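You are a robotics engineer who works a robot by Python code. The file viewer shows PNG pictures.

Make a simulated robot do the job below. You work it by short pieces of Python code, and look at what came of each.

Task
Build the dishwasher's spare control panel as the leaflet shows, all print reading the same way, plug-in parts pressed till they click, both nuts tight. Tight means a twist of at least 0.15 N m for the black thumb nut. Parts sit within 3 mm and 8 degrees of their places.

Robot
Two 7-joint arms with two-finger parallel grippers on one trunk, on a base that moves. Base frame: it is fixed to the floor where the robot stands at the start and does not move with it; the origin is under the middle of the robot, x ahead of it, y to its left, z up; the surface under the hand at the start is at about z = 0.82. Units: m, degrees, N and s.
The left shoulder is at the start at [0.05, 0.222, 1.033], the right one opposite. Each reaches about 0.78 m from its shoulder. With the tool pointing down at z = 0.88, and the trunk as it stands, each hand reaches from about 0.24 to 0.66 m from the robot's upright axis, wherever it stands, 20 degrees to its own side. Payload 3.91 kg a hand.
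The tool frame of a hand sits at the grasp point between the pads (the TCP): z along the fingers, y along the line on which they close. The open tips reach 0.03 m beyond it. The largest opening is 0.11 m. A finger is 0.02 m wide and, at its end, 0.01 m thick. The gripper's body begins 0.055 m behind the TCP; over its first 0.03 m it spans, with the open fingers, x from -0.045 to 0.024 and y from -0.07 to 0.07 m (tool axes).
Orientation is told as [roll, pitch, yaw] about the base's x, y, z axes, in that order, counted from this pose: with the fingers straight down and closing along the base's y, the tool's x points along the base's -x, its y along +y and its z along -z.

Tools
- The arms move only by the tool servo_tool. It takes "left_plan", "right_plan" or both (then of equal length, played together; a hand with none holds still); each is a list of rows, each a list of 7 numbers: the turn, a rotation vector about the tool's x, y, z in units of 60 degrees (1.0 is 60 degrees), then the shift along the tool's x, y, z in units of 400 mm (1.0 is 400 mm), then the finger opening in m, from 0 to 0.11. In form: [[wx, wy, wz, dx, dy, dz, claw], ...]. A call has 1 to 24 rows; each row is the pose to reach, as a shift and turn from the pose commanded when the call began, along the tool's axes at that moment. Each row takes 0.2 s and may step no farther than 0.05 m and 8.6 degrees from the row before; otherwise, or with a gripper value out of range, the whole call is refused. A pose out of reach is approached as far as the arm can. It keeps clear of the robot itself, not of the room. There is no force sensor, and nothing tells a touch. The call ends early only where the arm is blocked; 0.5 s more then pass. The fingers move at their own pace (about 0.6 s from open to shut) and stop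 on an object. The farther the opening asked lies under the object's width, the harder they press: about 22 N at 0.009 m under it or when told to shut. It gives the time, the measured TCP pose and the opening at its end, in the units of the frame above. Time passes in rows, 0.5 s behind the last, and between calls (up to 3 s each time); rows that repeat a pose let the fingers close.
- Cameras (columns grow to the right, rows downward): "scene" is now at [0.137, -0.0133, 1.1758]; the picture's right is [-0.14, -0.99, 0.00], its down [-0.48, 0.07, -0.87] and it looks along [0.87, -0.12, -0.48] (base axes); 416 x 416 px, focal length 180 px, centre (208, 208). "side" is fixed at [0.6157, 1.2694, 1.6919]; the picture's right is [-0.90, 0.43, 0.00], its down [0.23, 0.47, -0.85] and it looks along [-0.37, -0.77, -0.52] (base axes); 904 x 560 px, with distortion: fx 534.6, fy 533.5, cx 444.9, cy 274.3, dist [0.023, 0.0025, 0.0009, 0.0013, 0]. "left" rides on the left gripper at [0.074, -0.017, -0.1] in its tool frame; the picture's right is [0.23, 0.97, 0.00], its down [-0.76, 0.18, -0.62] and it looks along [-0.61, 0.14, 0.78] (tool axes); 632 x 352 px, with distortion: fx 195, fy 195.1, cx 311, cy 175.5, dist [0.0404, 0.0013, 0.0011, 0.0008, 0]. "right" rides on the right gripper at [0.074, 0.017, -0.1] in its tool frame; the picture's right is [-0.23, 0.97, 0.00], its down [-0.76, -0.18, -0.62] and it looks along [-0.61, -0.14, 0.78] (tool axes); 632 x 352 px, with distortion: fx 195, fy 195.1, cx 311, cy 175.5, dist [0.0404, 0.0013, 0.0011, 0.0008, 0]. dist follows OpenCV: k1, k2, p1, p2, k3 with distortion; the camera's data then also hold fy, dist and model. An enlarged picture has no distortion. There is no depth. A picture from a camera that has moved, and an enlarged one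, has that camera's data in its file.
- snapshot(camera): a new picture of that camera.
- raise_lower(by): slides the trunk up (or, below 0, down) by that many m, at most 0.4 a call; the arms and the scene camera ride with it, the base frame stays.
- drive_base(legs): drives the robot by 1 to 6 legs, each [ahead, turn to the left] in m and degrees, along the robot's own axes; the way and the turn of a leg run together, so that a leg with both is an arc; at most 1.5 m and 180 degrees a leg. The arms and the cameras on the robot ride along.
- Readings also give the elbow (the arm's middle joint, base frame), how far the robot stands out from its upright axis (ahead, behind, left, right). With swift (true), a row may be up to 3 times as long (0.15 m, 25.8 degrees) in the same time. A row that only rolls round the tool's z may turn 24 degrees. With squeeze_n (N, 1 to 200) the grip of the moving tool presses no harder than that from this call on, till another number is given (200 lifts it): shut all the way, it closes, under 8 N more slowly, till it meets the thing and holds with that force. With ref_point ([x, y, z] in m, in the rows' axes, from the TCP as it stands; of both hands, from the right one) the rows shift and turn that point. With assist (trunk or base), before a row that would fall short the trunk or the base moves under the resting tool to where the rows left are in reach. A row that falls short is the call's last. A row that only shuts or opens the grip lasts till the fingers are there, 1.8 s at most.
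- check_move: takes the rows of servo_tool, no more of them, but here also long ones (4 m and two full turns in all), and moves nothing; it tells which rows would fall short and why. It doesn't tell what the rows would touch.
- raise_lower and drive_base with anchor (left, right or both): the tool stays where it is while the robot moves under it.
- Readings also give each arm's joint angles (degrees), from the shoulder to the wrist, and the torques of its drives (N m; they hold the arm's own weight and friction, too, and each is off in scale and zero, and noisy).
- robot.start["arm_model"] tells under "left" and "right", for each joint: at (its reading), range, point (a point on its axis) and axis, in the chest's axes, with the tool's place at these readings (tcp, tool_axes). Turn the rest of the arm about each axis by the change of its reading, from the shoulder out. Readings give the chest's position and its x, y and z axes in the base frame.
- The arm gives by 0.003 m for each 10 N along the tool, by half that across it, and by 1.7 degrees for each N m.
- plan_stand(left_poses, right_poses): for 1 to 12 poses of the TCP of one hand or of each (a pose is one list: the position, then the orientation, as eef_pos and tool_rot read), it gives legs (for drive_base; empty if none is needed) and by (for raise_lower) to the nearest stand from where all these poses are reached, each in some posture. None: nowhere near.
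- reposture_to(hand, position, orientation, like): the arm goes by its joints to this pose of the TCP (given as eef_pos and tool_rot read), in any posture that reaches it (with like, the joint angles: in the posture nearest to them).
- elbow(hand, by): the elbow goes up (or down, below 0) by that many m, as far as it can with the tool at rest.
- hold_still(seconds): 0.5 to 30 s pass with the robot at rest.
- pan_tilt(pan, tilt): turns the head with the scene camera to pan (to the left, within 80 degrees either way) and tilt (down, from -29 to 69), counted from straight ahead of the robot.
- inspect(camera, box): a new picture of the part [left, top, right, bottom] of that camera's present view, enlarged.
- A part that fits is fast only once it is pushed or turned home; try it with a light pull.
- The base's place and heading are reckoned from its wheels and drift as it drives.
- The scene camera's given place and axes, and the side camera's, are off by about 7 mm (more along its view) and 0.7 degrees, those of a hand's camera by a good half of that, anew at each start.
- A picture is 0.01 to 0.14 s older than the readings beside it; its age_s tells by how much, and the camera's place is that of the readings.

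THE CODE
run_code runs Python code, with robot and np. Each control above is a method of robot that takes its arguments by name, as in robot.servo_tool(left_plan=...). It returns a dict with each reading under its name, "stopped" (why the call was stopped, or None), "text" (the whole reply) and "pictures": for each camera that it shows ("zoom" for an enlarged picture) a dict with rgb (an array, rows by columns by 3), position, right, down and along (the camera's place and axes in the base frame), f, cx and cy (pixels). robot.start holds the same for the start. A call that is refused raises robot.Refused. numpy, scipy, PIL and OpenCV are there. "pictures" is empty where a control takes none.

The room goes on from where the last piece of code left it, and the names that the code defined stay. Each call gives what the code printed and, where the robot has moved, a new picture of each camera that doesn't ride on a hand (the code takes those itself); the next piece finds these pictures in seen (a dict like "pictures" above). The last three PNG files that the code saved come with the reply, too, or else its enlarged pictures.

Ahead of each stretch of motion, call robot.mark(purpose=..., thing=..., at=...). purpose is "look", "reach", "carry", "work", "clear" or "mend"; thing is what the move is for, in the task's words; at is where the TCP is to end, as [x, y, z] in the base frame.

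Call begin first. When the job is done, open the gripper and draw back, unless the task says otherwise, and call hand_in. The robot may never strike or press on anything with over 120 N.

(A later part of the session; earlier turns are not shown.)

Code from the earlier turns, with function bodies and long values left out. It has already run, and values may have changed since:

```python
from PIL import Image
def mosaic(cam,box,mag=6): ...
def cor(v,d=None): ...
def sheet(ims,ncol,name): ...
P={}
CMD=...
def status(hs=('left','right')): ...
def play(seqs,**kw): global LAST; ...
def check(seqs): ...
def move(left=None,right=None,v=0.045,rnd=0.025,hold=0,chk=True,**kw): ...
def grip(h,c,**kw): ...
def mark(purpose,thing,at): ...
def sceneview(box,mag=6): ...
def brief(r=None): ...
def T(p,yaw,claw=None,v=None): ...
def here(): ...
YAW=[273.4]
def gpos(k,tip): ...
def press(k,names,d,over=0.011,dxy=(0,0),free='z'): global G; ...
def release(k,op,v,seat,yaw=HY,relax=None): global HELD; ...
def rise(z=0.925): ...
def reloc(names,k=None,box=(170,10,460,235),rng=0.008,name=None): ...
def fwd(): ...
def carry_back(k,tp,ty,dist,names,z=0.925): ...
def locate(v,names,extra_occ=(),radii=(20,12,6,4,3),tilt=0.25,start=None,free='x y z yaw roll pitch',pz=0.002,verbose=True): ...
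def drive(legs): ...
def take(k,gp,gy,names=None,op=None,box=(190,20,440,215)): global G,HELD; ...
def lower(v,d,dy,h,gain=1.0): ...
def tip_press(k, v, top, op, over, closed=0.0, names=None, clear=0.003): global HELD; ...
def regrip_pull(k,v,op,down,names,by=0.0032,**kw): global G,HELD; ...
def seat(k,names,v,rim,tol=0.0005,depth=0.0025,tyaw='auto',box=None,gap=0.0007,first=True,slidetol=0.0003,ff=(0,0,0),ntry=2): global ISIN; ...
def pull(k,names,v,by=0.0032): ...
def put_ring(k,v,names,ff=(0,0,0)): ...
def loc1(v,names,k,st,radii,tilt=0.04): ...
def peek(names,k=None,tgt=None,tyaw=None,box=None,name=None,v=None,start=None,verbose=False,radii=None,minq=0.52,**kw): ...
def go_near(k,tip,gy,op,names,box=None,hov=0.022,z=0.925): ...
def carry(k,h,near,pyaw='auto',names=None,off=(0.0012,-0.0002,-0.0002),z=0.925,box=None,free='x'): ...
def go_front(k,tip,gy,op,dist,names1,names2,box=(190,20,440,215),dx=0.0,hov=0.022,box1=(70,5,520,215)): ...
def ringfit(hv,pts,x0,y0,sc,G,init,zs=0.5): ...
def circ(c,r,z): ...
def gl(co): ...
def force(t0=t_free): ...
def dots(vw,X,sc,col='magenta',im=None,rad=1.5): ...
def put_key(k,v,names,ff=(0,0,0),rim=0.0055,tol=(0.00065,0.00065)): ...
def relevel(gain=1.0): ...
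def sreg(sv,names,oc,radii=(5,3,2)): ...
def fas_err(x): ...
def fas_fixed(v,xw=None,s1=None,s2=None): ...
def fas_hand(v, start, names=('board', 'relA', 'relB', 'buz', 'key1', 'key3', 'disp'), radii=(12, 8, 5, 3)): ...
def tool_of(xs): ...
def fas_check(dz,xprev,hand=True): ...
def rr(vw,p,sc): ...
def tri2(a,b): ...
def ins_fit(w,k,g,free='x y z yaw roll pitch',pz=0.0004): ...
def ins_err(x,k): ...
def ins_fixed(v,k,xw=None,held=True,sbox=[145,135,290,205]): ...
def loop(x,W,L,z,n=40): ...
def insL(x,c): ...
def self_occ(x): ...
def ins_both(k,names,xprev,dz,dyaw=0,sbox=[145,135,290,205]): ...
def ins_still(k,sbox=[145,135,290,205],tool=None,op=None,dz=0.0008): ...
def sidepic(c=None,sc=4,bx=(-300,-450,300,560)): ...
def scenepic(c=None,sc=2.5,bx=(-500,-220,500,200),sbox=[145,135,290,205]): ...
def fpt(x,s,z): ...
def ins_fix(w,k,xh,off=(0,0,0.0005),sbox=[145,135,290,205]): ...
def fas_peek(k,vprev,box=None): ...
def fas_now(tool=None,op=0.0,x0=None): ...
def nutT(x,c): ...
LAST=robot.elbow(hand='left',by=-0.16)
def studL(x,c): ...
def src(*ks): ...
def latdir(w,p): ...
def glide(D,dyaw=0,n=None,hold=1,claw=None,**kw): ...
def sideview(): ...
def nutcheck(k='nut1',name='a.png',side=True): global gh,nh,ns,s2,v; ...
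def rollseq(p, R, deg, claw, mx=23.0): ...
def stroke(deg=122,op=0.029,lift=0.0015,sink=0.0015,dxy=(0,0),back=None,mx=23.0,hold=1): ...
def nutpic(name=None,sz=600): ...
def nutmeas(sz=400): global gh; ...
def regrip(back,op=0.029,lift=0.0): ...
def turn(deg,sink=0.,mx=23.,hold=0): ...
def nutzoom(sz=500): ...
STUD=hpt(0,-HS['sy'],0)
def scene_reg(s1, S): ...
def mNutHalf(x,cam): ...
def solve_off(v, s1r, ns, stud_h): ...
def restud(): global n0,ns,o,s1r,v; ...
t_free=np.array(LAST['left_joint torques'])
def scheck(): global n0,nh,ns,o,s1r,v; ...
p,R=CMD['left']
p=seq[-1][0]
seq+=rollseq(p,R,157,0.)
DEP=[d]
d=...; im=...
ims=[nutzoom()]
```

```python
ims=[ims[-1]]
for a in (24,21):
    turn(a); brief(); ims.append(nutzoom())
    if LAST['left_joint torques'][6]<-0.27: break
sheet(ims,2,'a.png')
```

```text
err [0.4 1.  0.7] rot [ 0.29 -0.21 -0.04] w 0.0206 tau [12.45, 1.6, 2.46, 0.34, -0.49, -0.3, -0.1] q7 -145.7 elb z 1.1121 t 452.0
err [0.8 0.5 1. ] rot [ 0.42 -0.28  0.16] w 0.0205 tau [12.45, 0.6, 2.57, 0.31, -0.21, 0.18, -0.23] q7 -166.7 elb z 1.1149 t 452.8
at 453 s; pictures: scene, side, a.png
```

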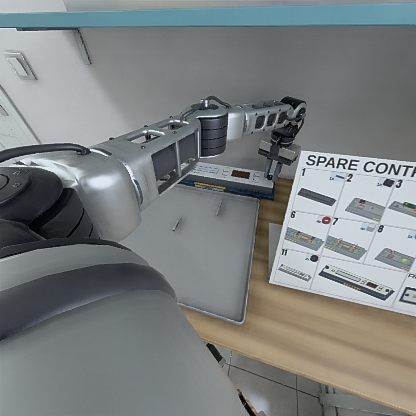

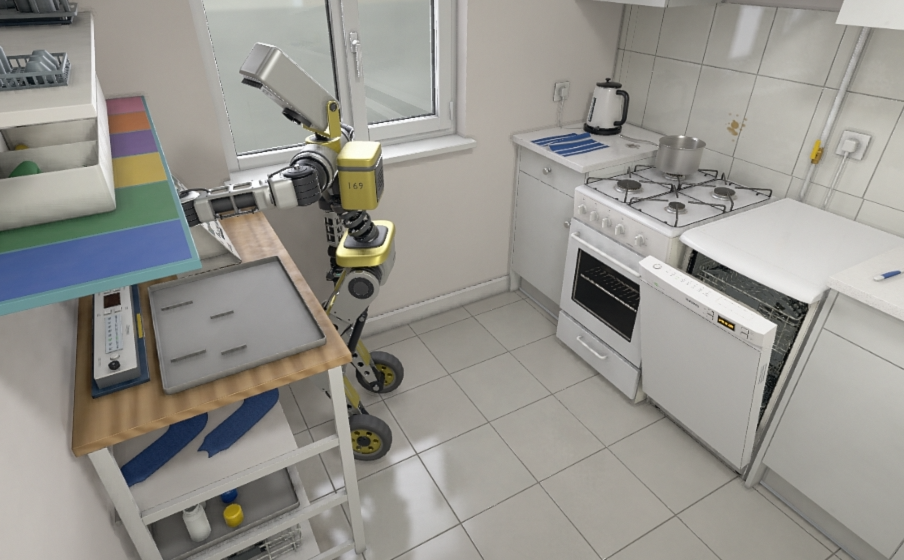

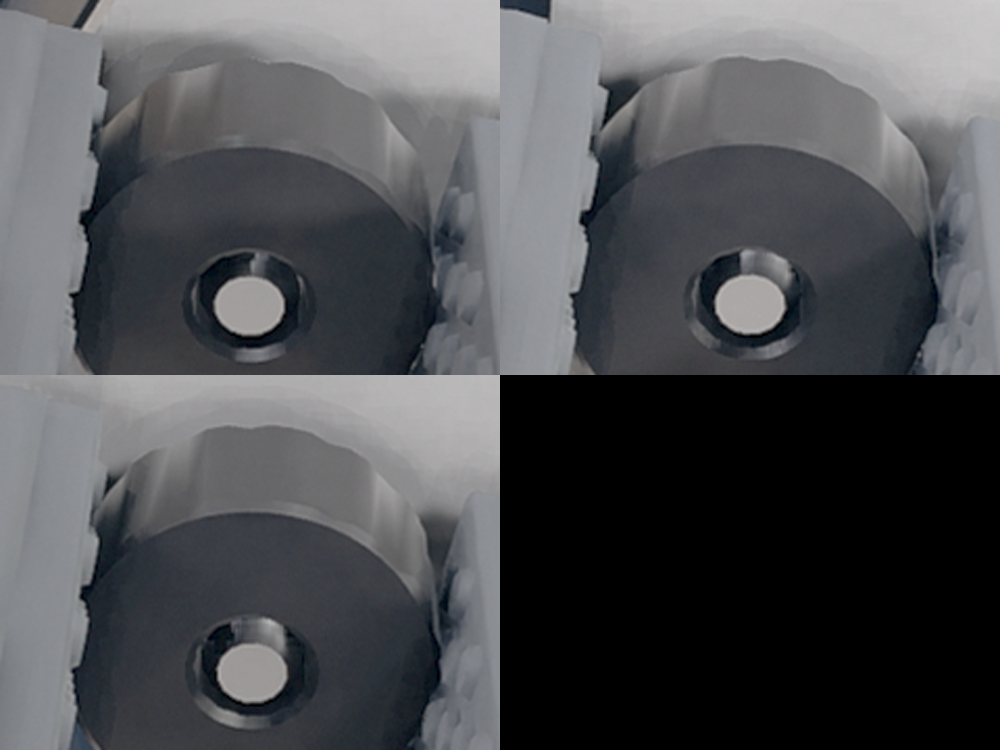

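```python
regrip(50); brief(); ims=[nutzoom()]
turn(12); brief(); ims.append(nutzoom())
turn(11); brief(); ims.append(nutzoom())
sheet(ims,2,'a.png')
```

```text
err [ 0.1  0.9 -0.9] rot [ 0.4  -0.13 -0.24] w 0.021 tau [12.15, 0.29, 2.73, 0.18, -0.15, 0.02, -0.08] q7 -116.3 elb z 1.1101 t 454.8
err [ 0.   1.  -0.9] rot [ 0.42 -0.4  -0.04] w 0.0209 tau [12.34, 0.77, 2.76, 0.69, -0.01, -0.08, -0.11] q7 -128.0 elb z 1.1139 t 455.6
err [ 0.3  1.1 -0.9] rot [ 0.44 -0.47 -0.04] w 0.0208 tau [12.02, 0.41, 2.72, 0.48, -0.07, 0.11, -0.14] q7 -139.0 elb z 1.1107 t 456.4
at 456 s; pictures: scene, side, a.png
```

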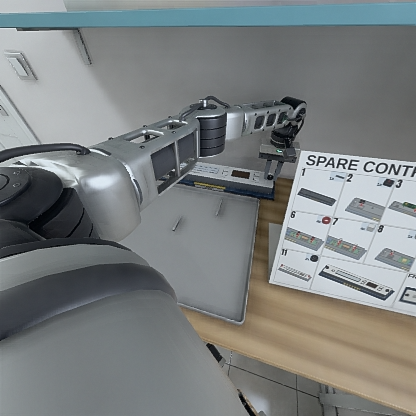

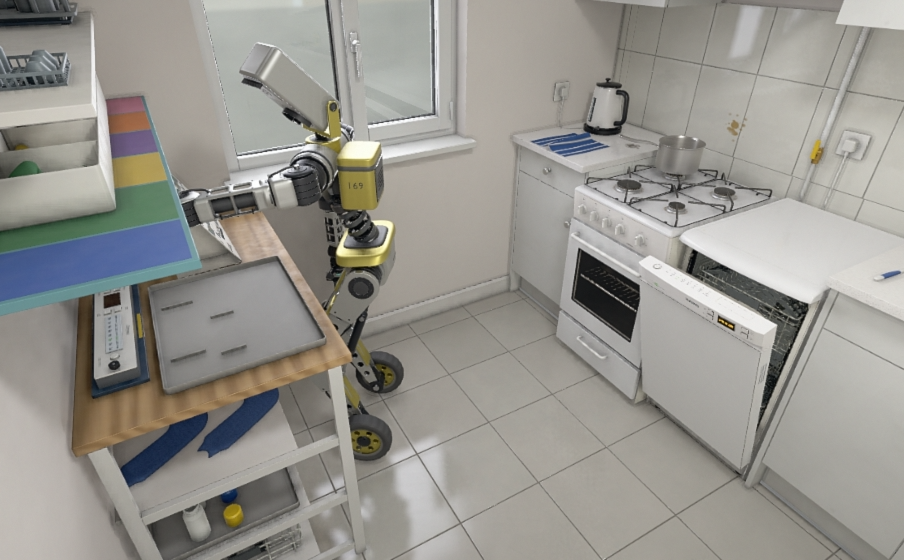

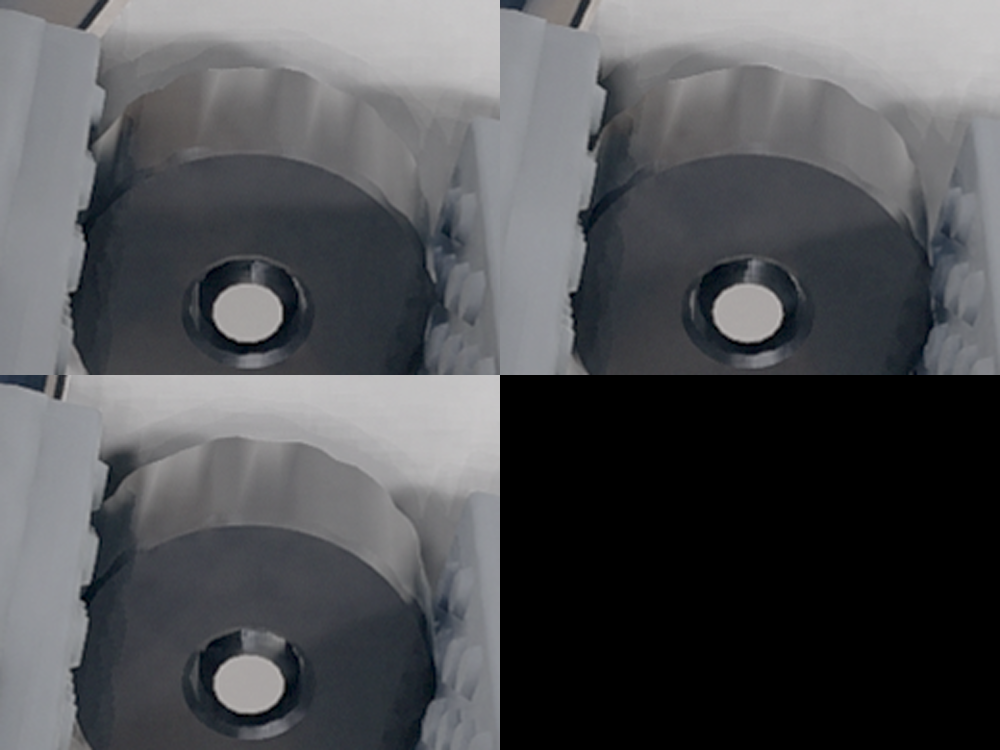

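```python
ims=[ims[-1]]
for a in (9,9,9):
    turn(a); brief(); ims.append(nutzoom())
sheet(ims,2,'a.png')
```

```text
err [ 0.4  1.2 -0.9] rot [ 0.26 -0.52  0.46] w 0.0209 tau [12.03, 0.53, 2.66, 0.75, -0.06, 0.02, -0.39] q7 -147.3 elb z 1.1132 t 457.0
err [ 0.6  1.1 -0.9] rot [ 0.63 -0.36  0.06] w 0.0212 tau [12.5, -0.02, 2.52, 0.43, -0.17, 0.16, -0.21] q7 -157.0 elb z 1.1124 t 457.8
err [ 0.1  1.3 -0.9] rot [ 0.44 -0.51 -0.24] w 0.021 tau [11.93, 0.0, 2.93, 0.54, -0.02, -0.23, -0.09] q7 -166.0 elb z 1.1108 t 458.6
at 459 s; pictures: scene, side, a.png
```

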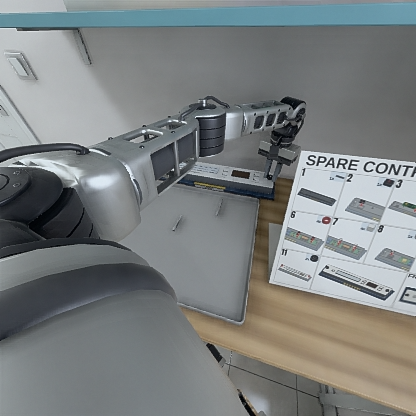

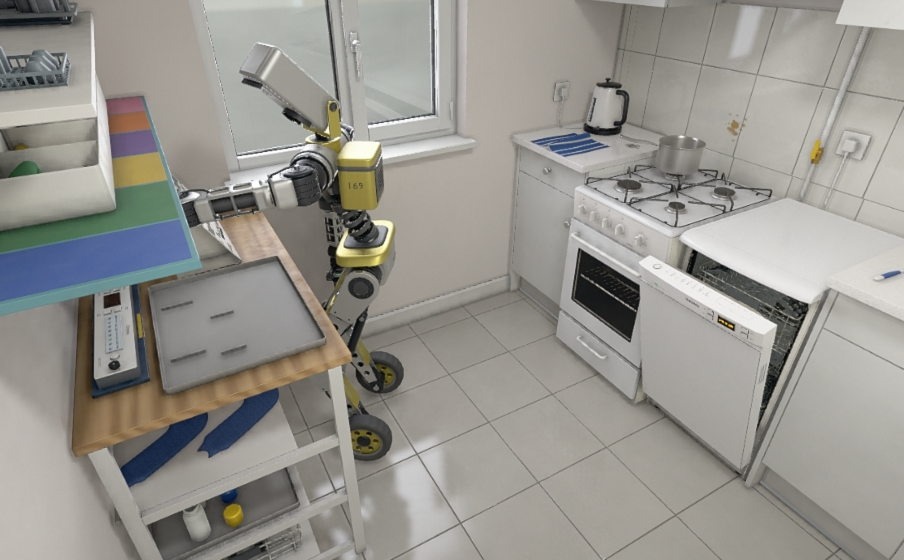

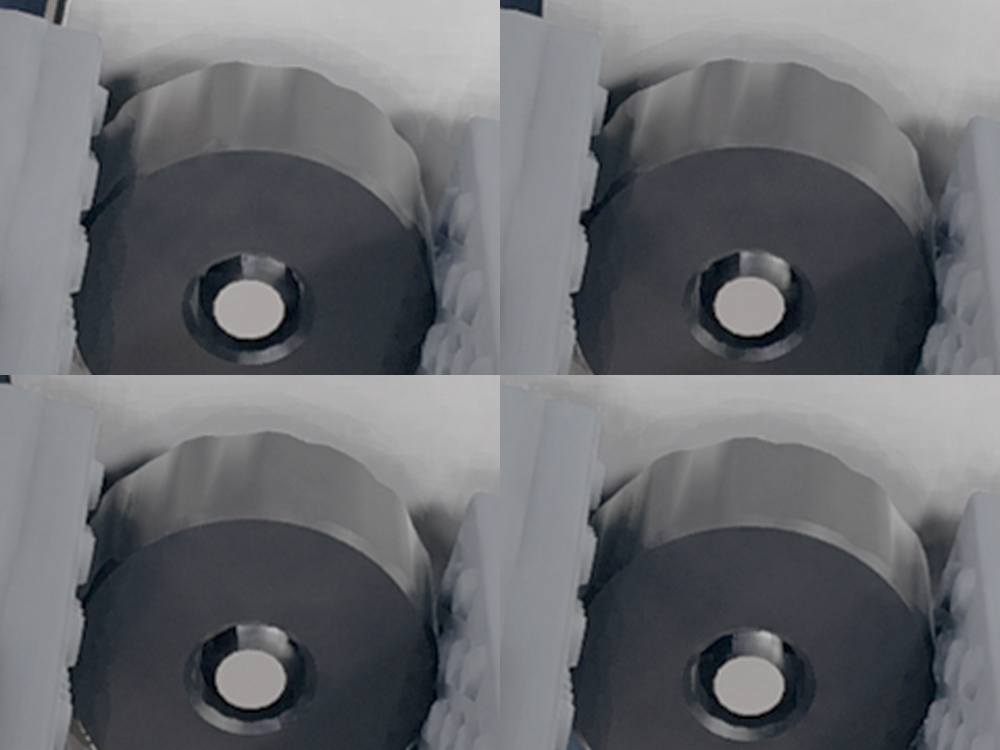

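```python
END=np.array([0.72,-0.09,0.97])
mark('clear','thumb nut',END)
grip('left',0.04); brief(); HELD=set(); P['nut2']=dict(P['nut2'],x=STUD[0],y=STUD[1],z=0.8665)
p,_=here(); y0=YAW[0]
move(left=[T([p[0],p[1],0.945],y0,0.05,0.025),T(END,0,0.08)],rnd=0.015); YAW[0]=0; brief(); status()
s1=sceneview([145,140,290,205]); Image.fromarray(s1['rgb']).resize((s1['rgb'].shape[1]*3//2,s1['rgb'].shape[0]*3//2),Image.BICUBIC).save('a.png')
s2=cor(mosaic('side',[75,275,165,400])); Image.fromarray(s2['rgb']).save('b.png')
sl=mosaic('scene',[268,145,416,325]); Image.fromarray(sl['rgb']).save('c.png')
```

```text
err [ 0.1  1.1 -0.9] rot [ 0.31 -0.56 -0.34] w 0.04 tau [12.13, 0.62, 2.75, 0.35, -0.1, 0.05, 0.03] q7 -166.0 elb z 1.1108 t 459.1
err [-0.3  1.  -1.1] rot [ 0.7  -0.39  0.1 ] w 0.0799 tau [3.44, 1.23, 4.7, 0.26, 0.0, 0.04, -0.04] q7 -125.1 elb z 1.1403 t 462.0
left pos [ 0.7146 -0.0834  0.972 ] rpy [0.7, -0.4, 0.7] err mm [-0.3  1.  -1.1] rot [ 0.7  -0.39  0.1 ] w 0.0799 elbow [0.5296, 0.1347, 1.1403] q [88.3, 91.8, -83.3, 117.5, -88.4, 94.7, -125.1]
right pos [ 0.1816 -0.6934  0.411 ] rpy [-0.1, 0.2, -118.5] err mm [1.  0.6 0.8] rot [ 0.22 -0.01 -0.5 ] w 0.0305 elbow [0.1788, -0.6745, 0.8897] q [22.2, 30.6, -128.0, 37.7, -122.8, 0.6, -25.1]
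t 462.0 base [0.2265, -0.2944, -28.3] chest [0.2277, -0.2924, 1.1377] stopped None
at 462 s; pictures: scene, side, a.png, b.png, c.png
```

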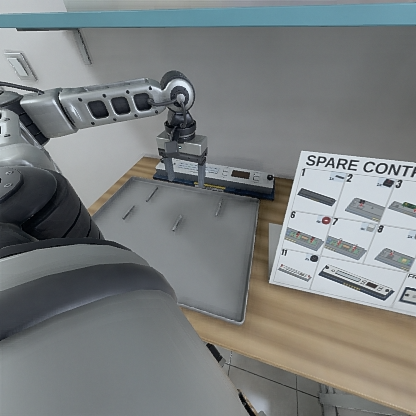

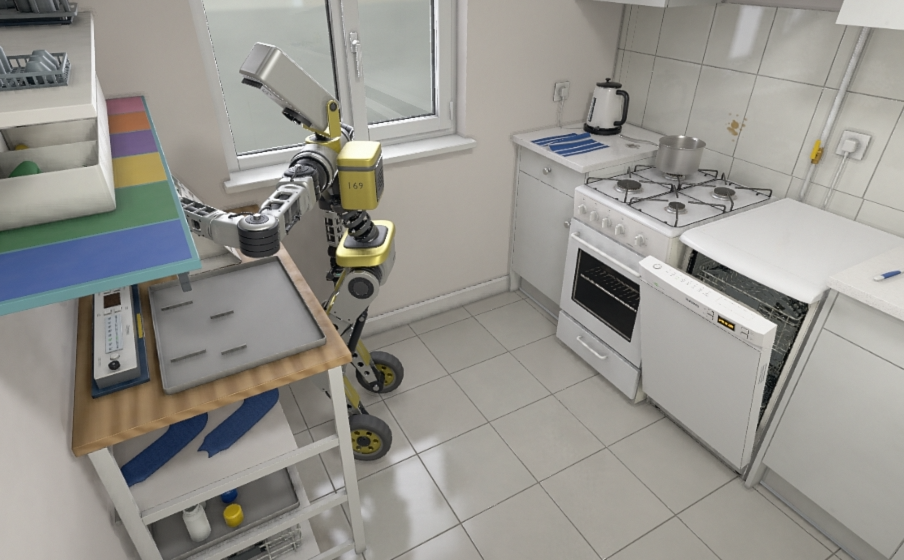

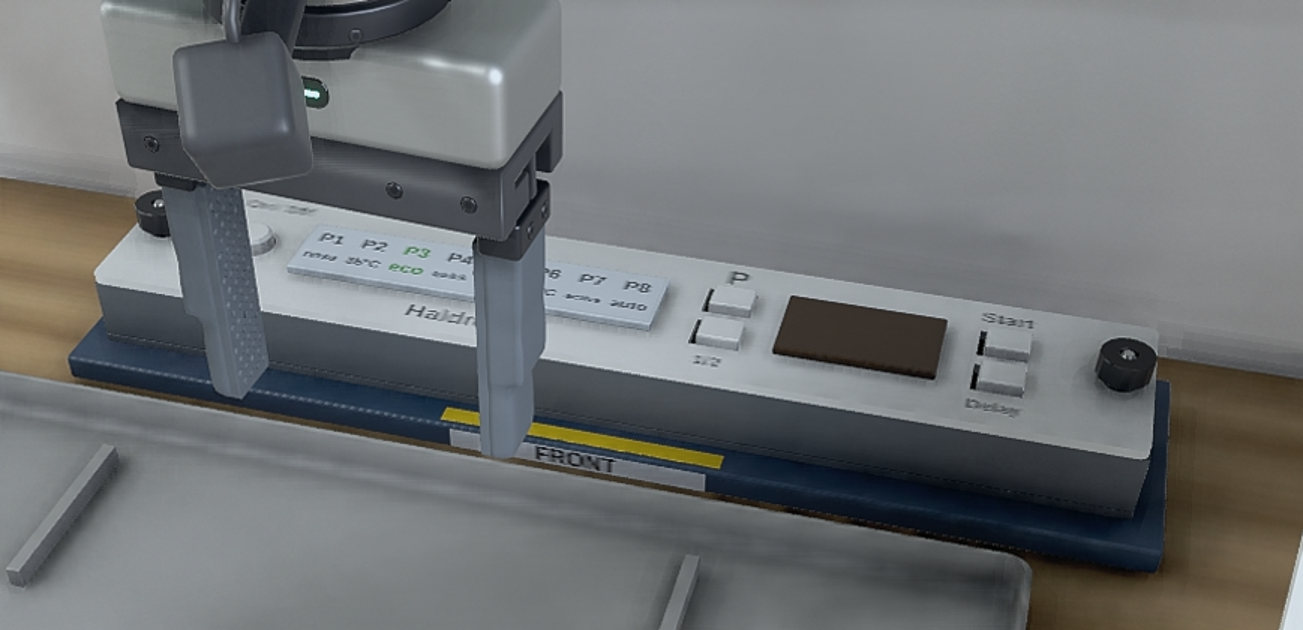

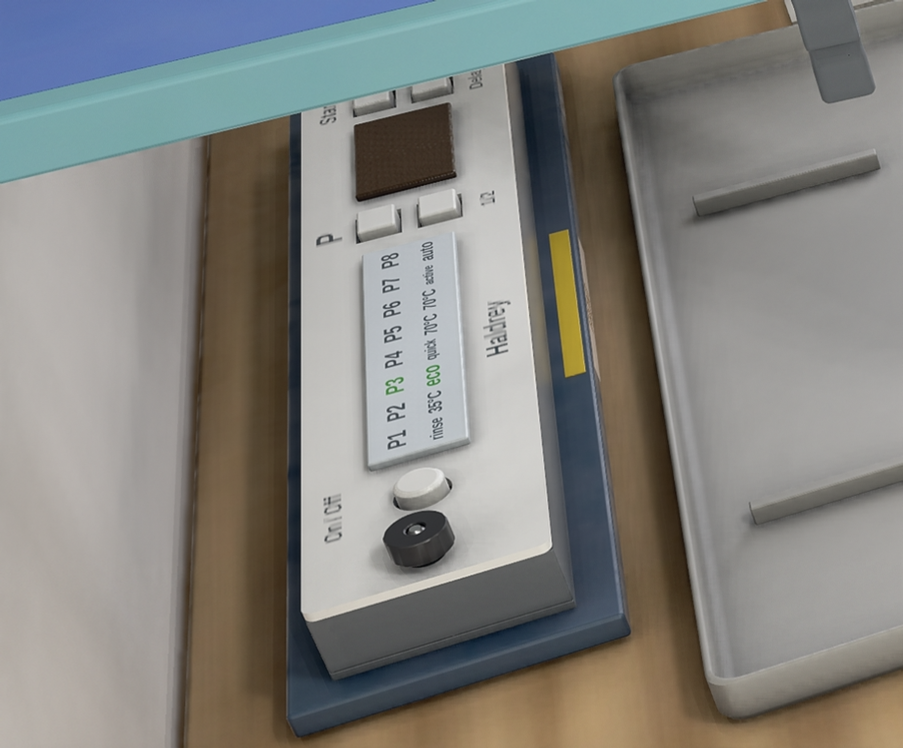

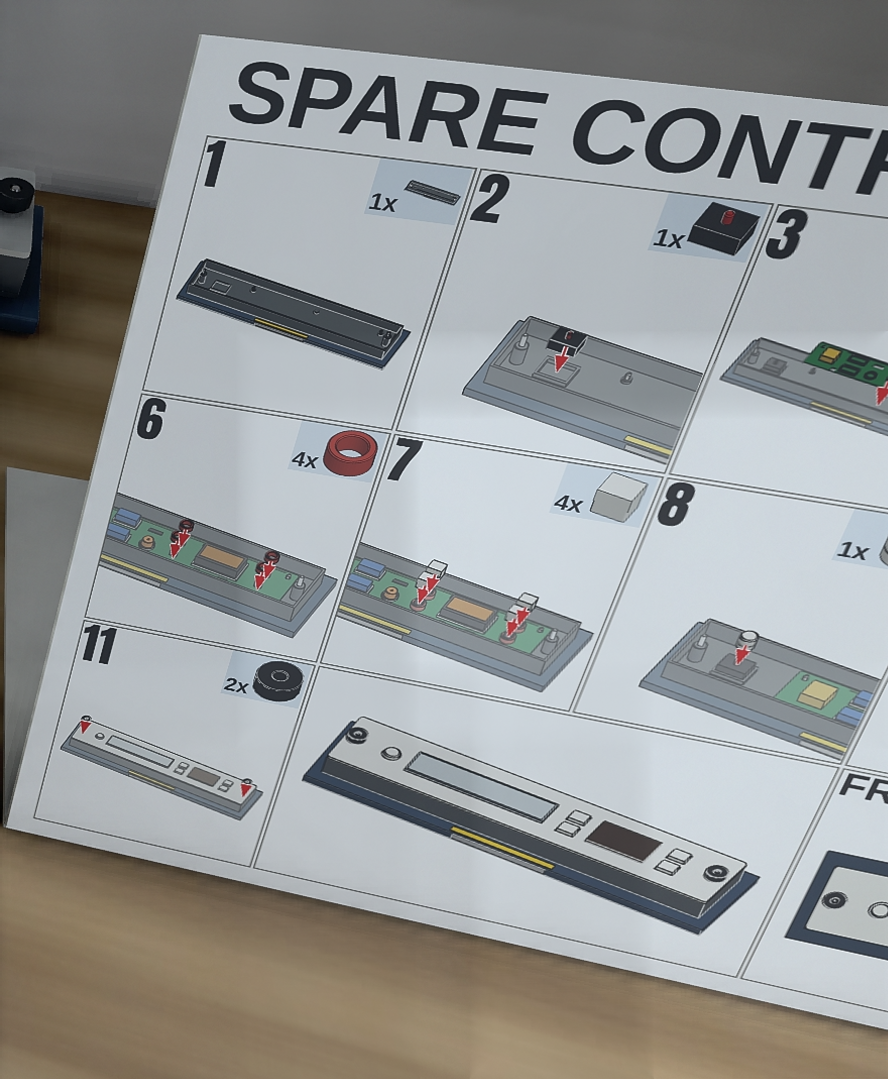

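Request:
hand_in()

```text
Handed in.
```

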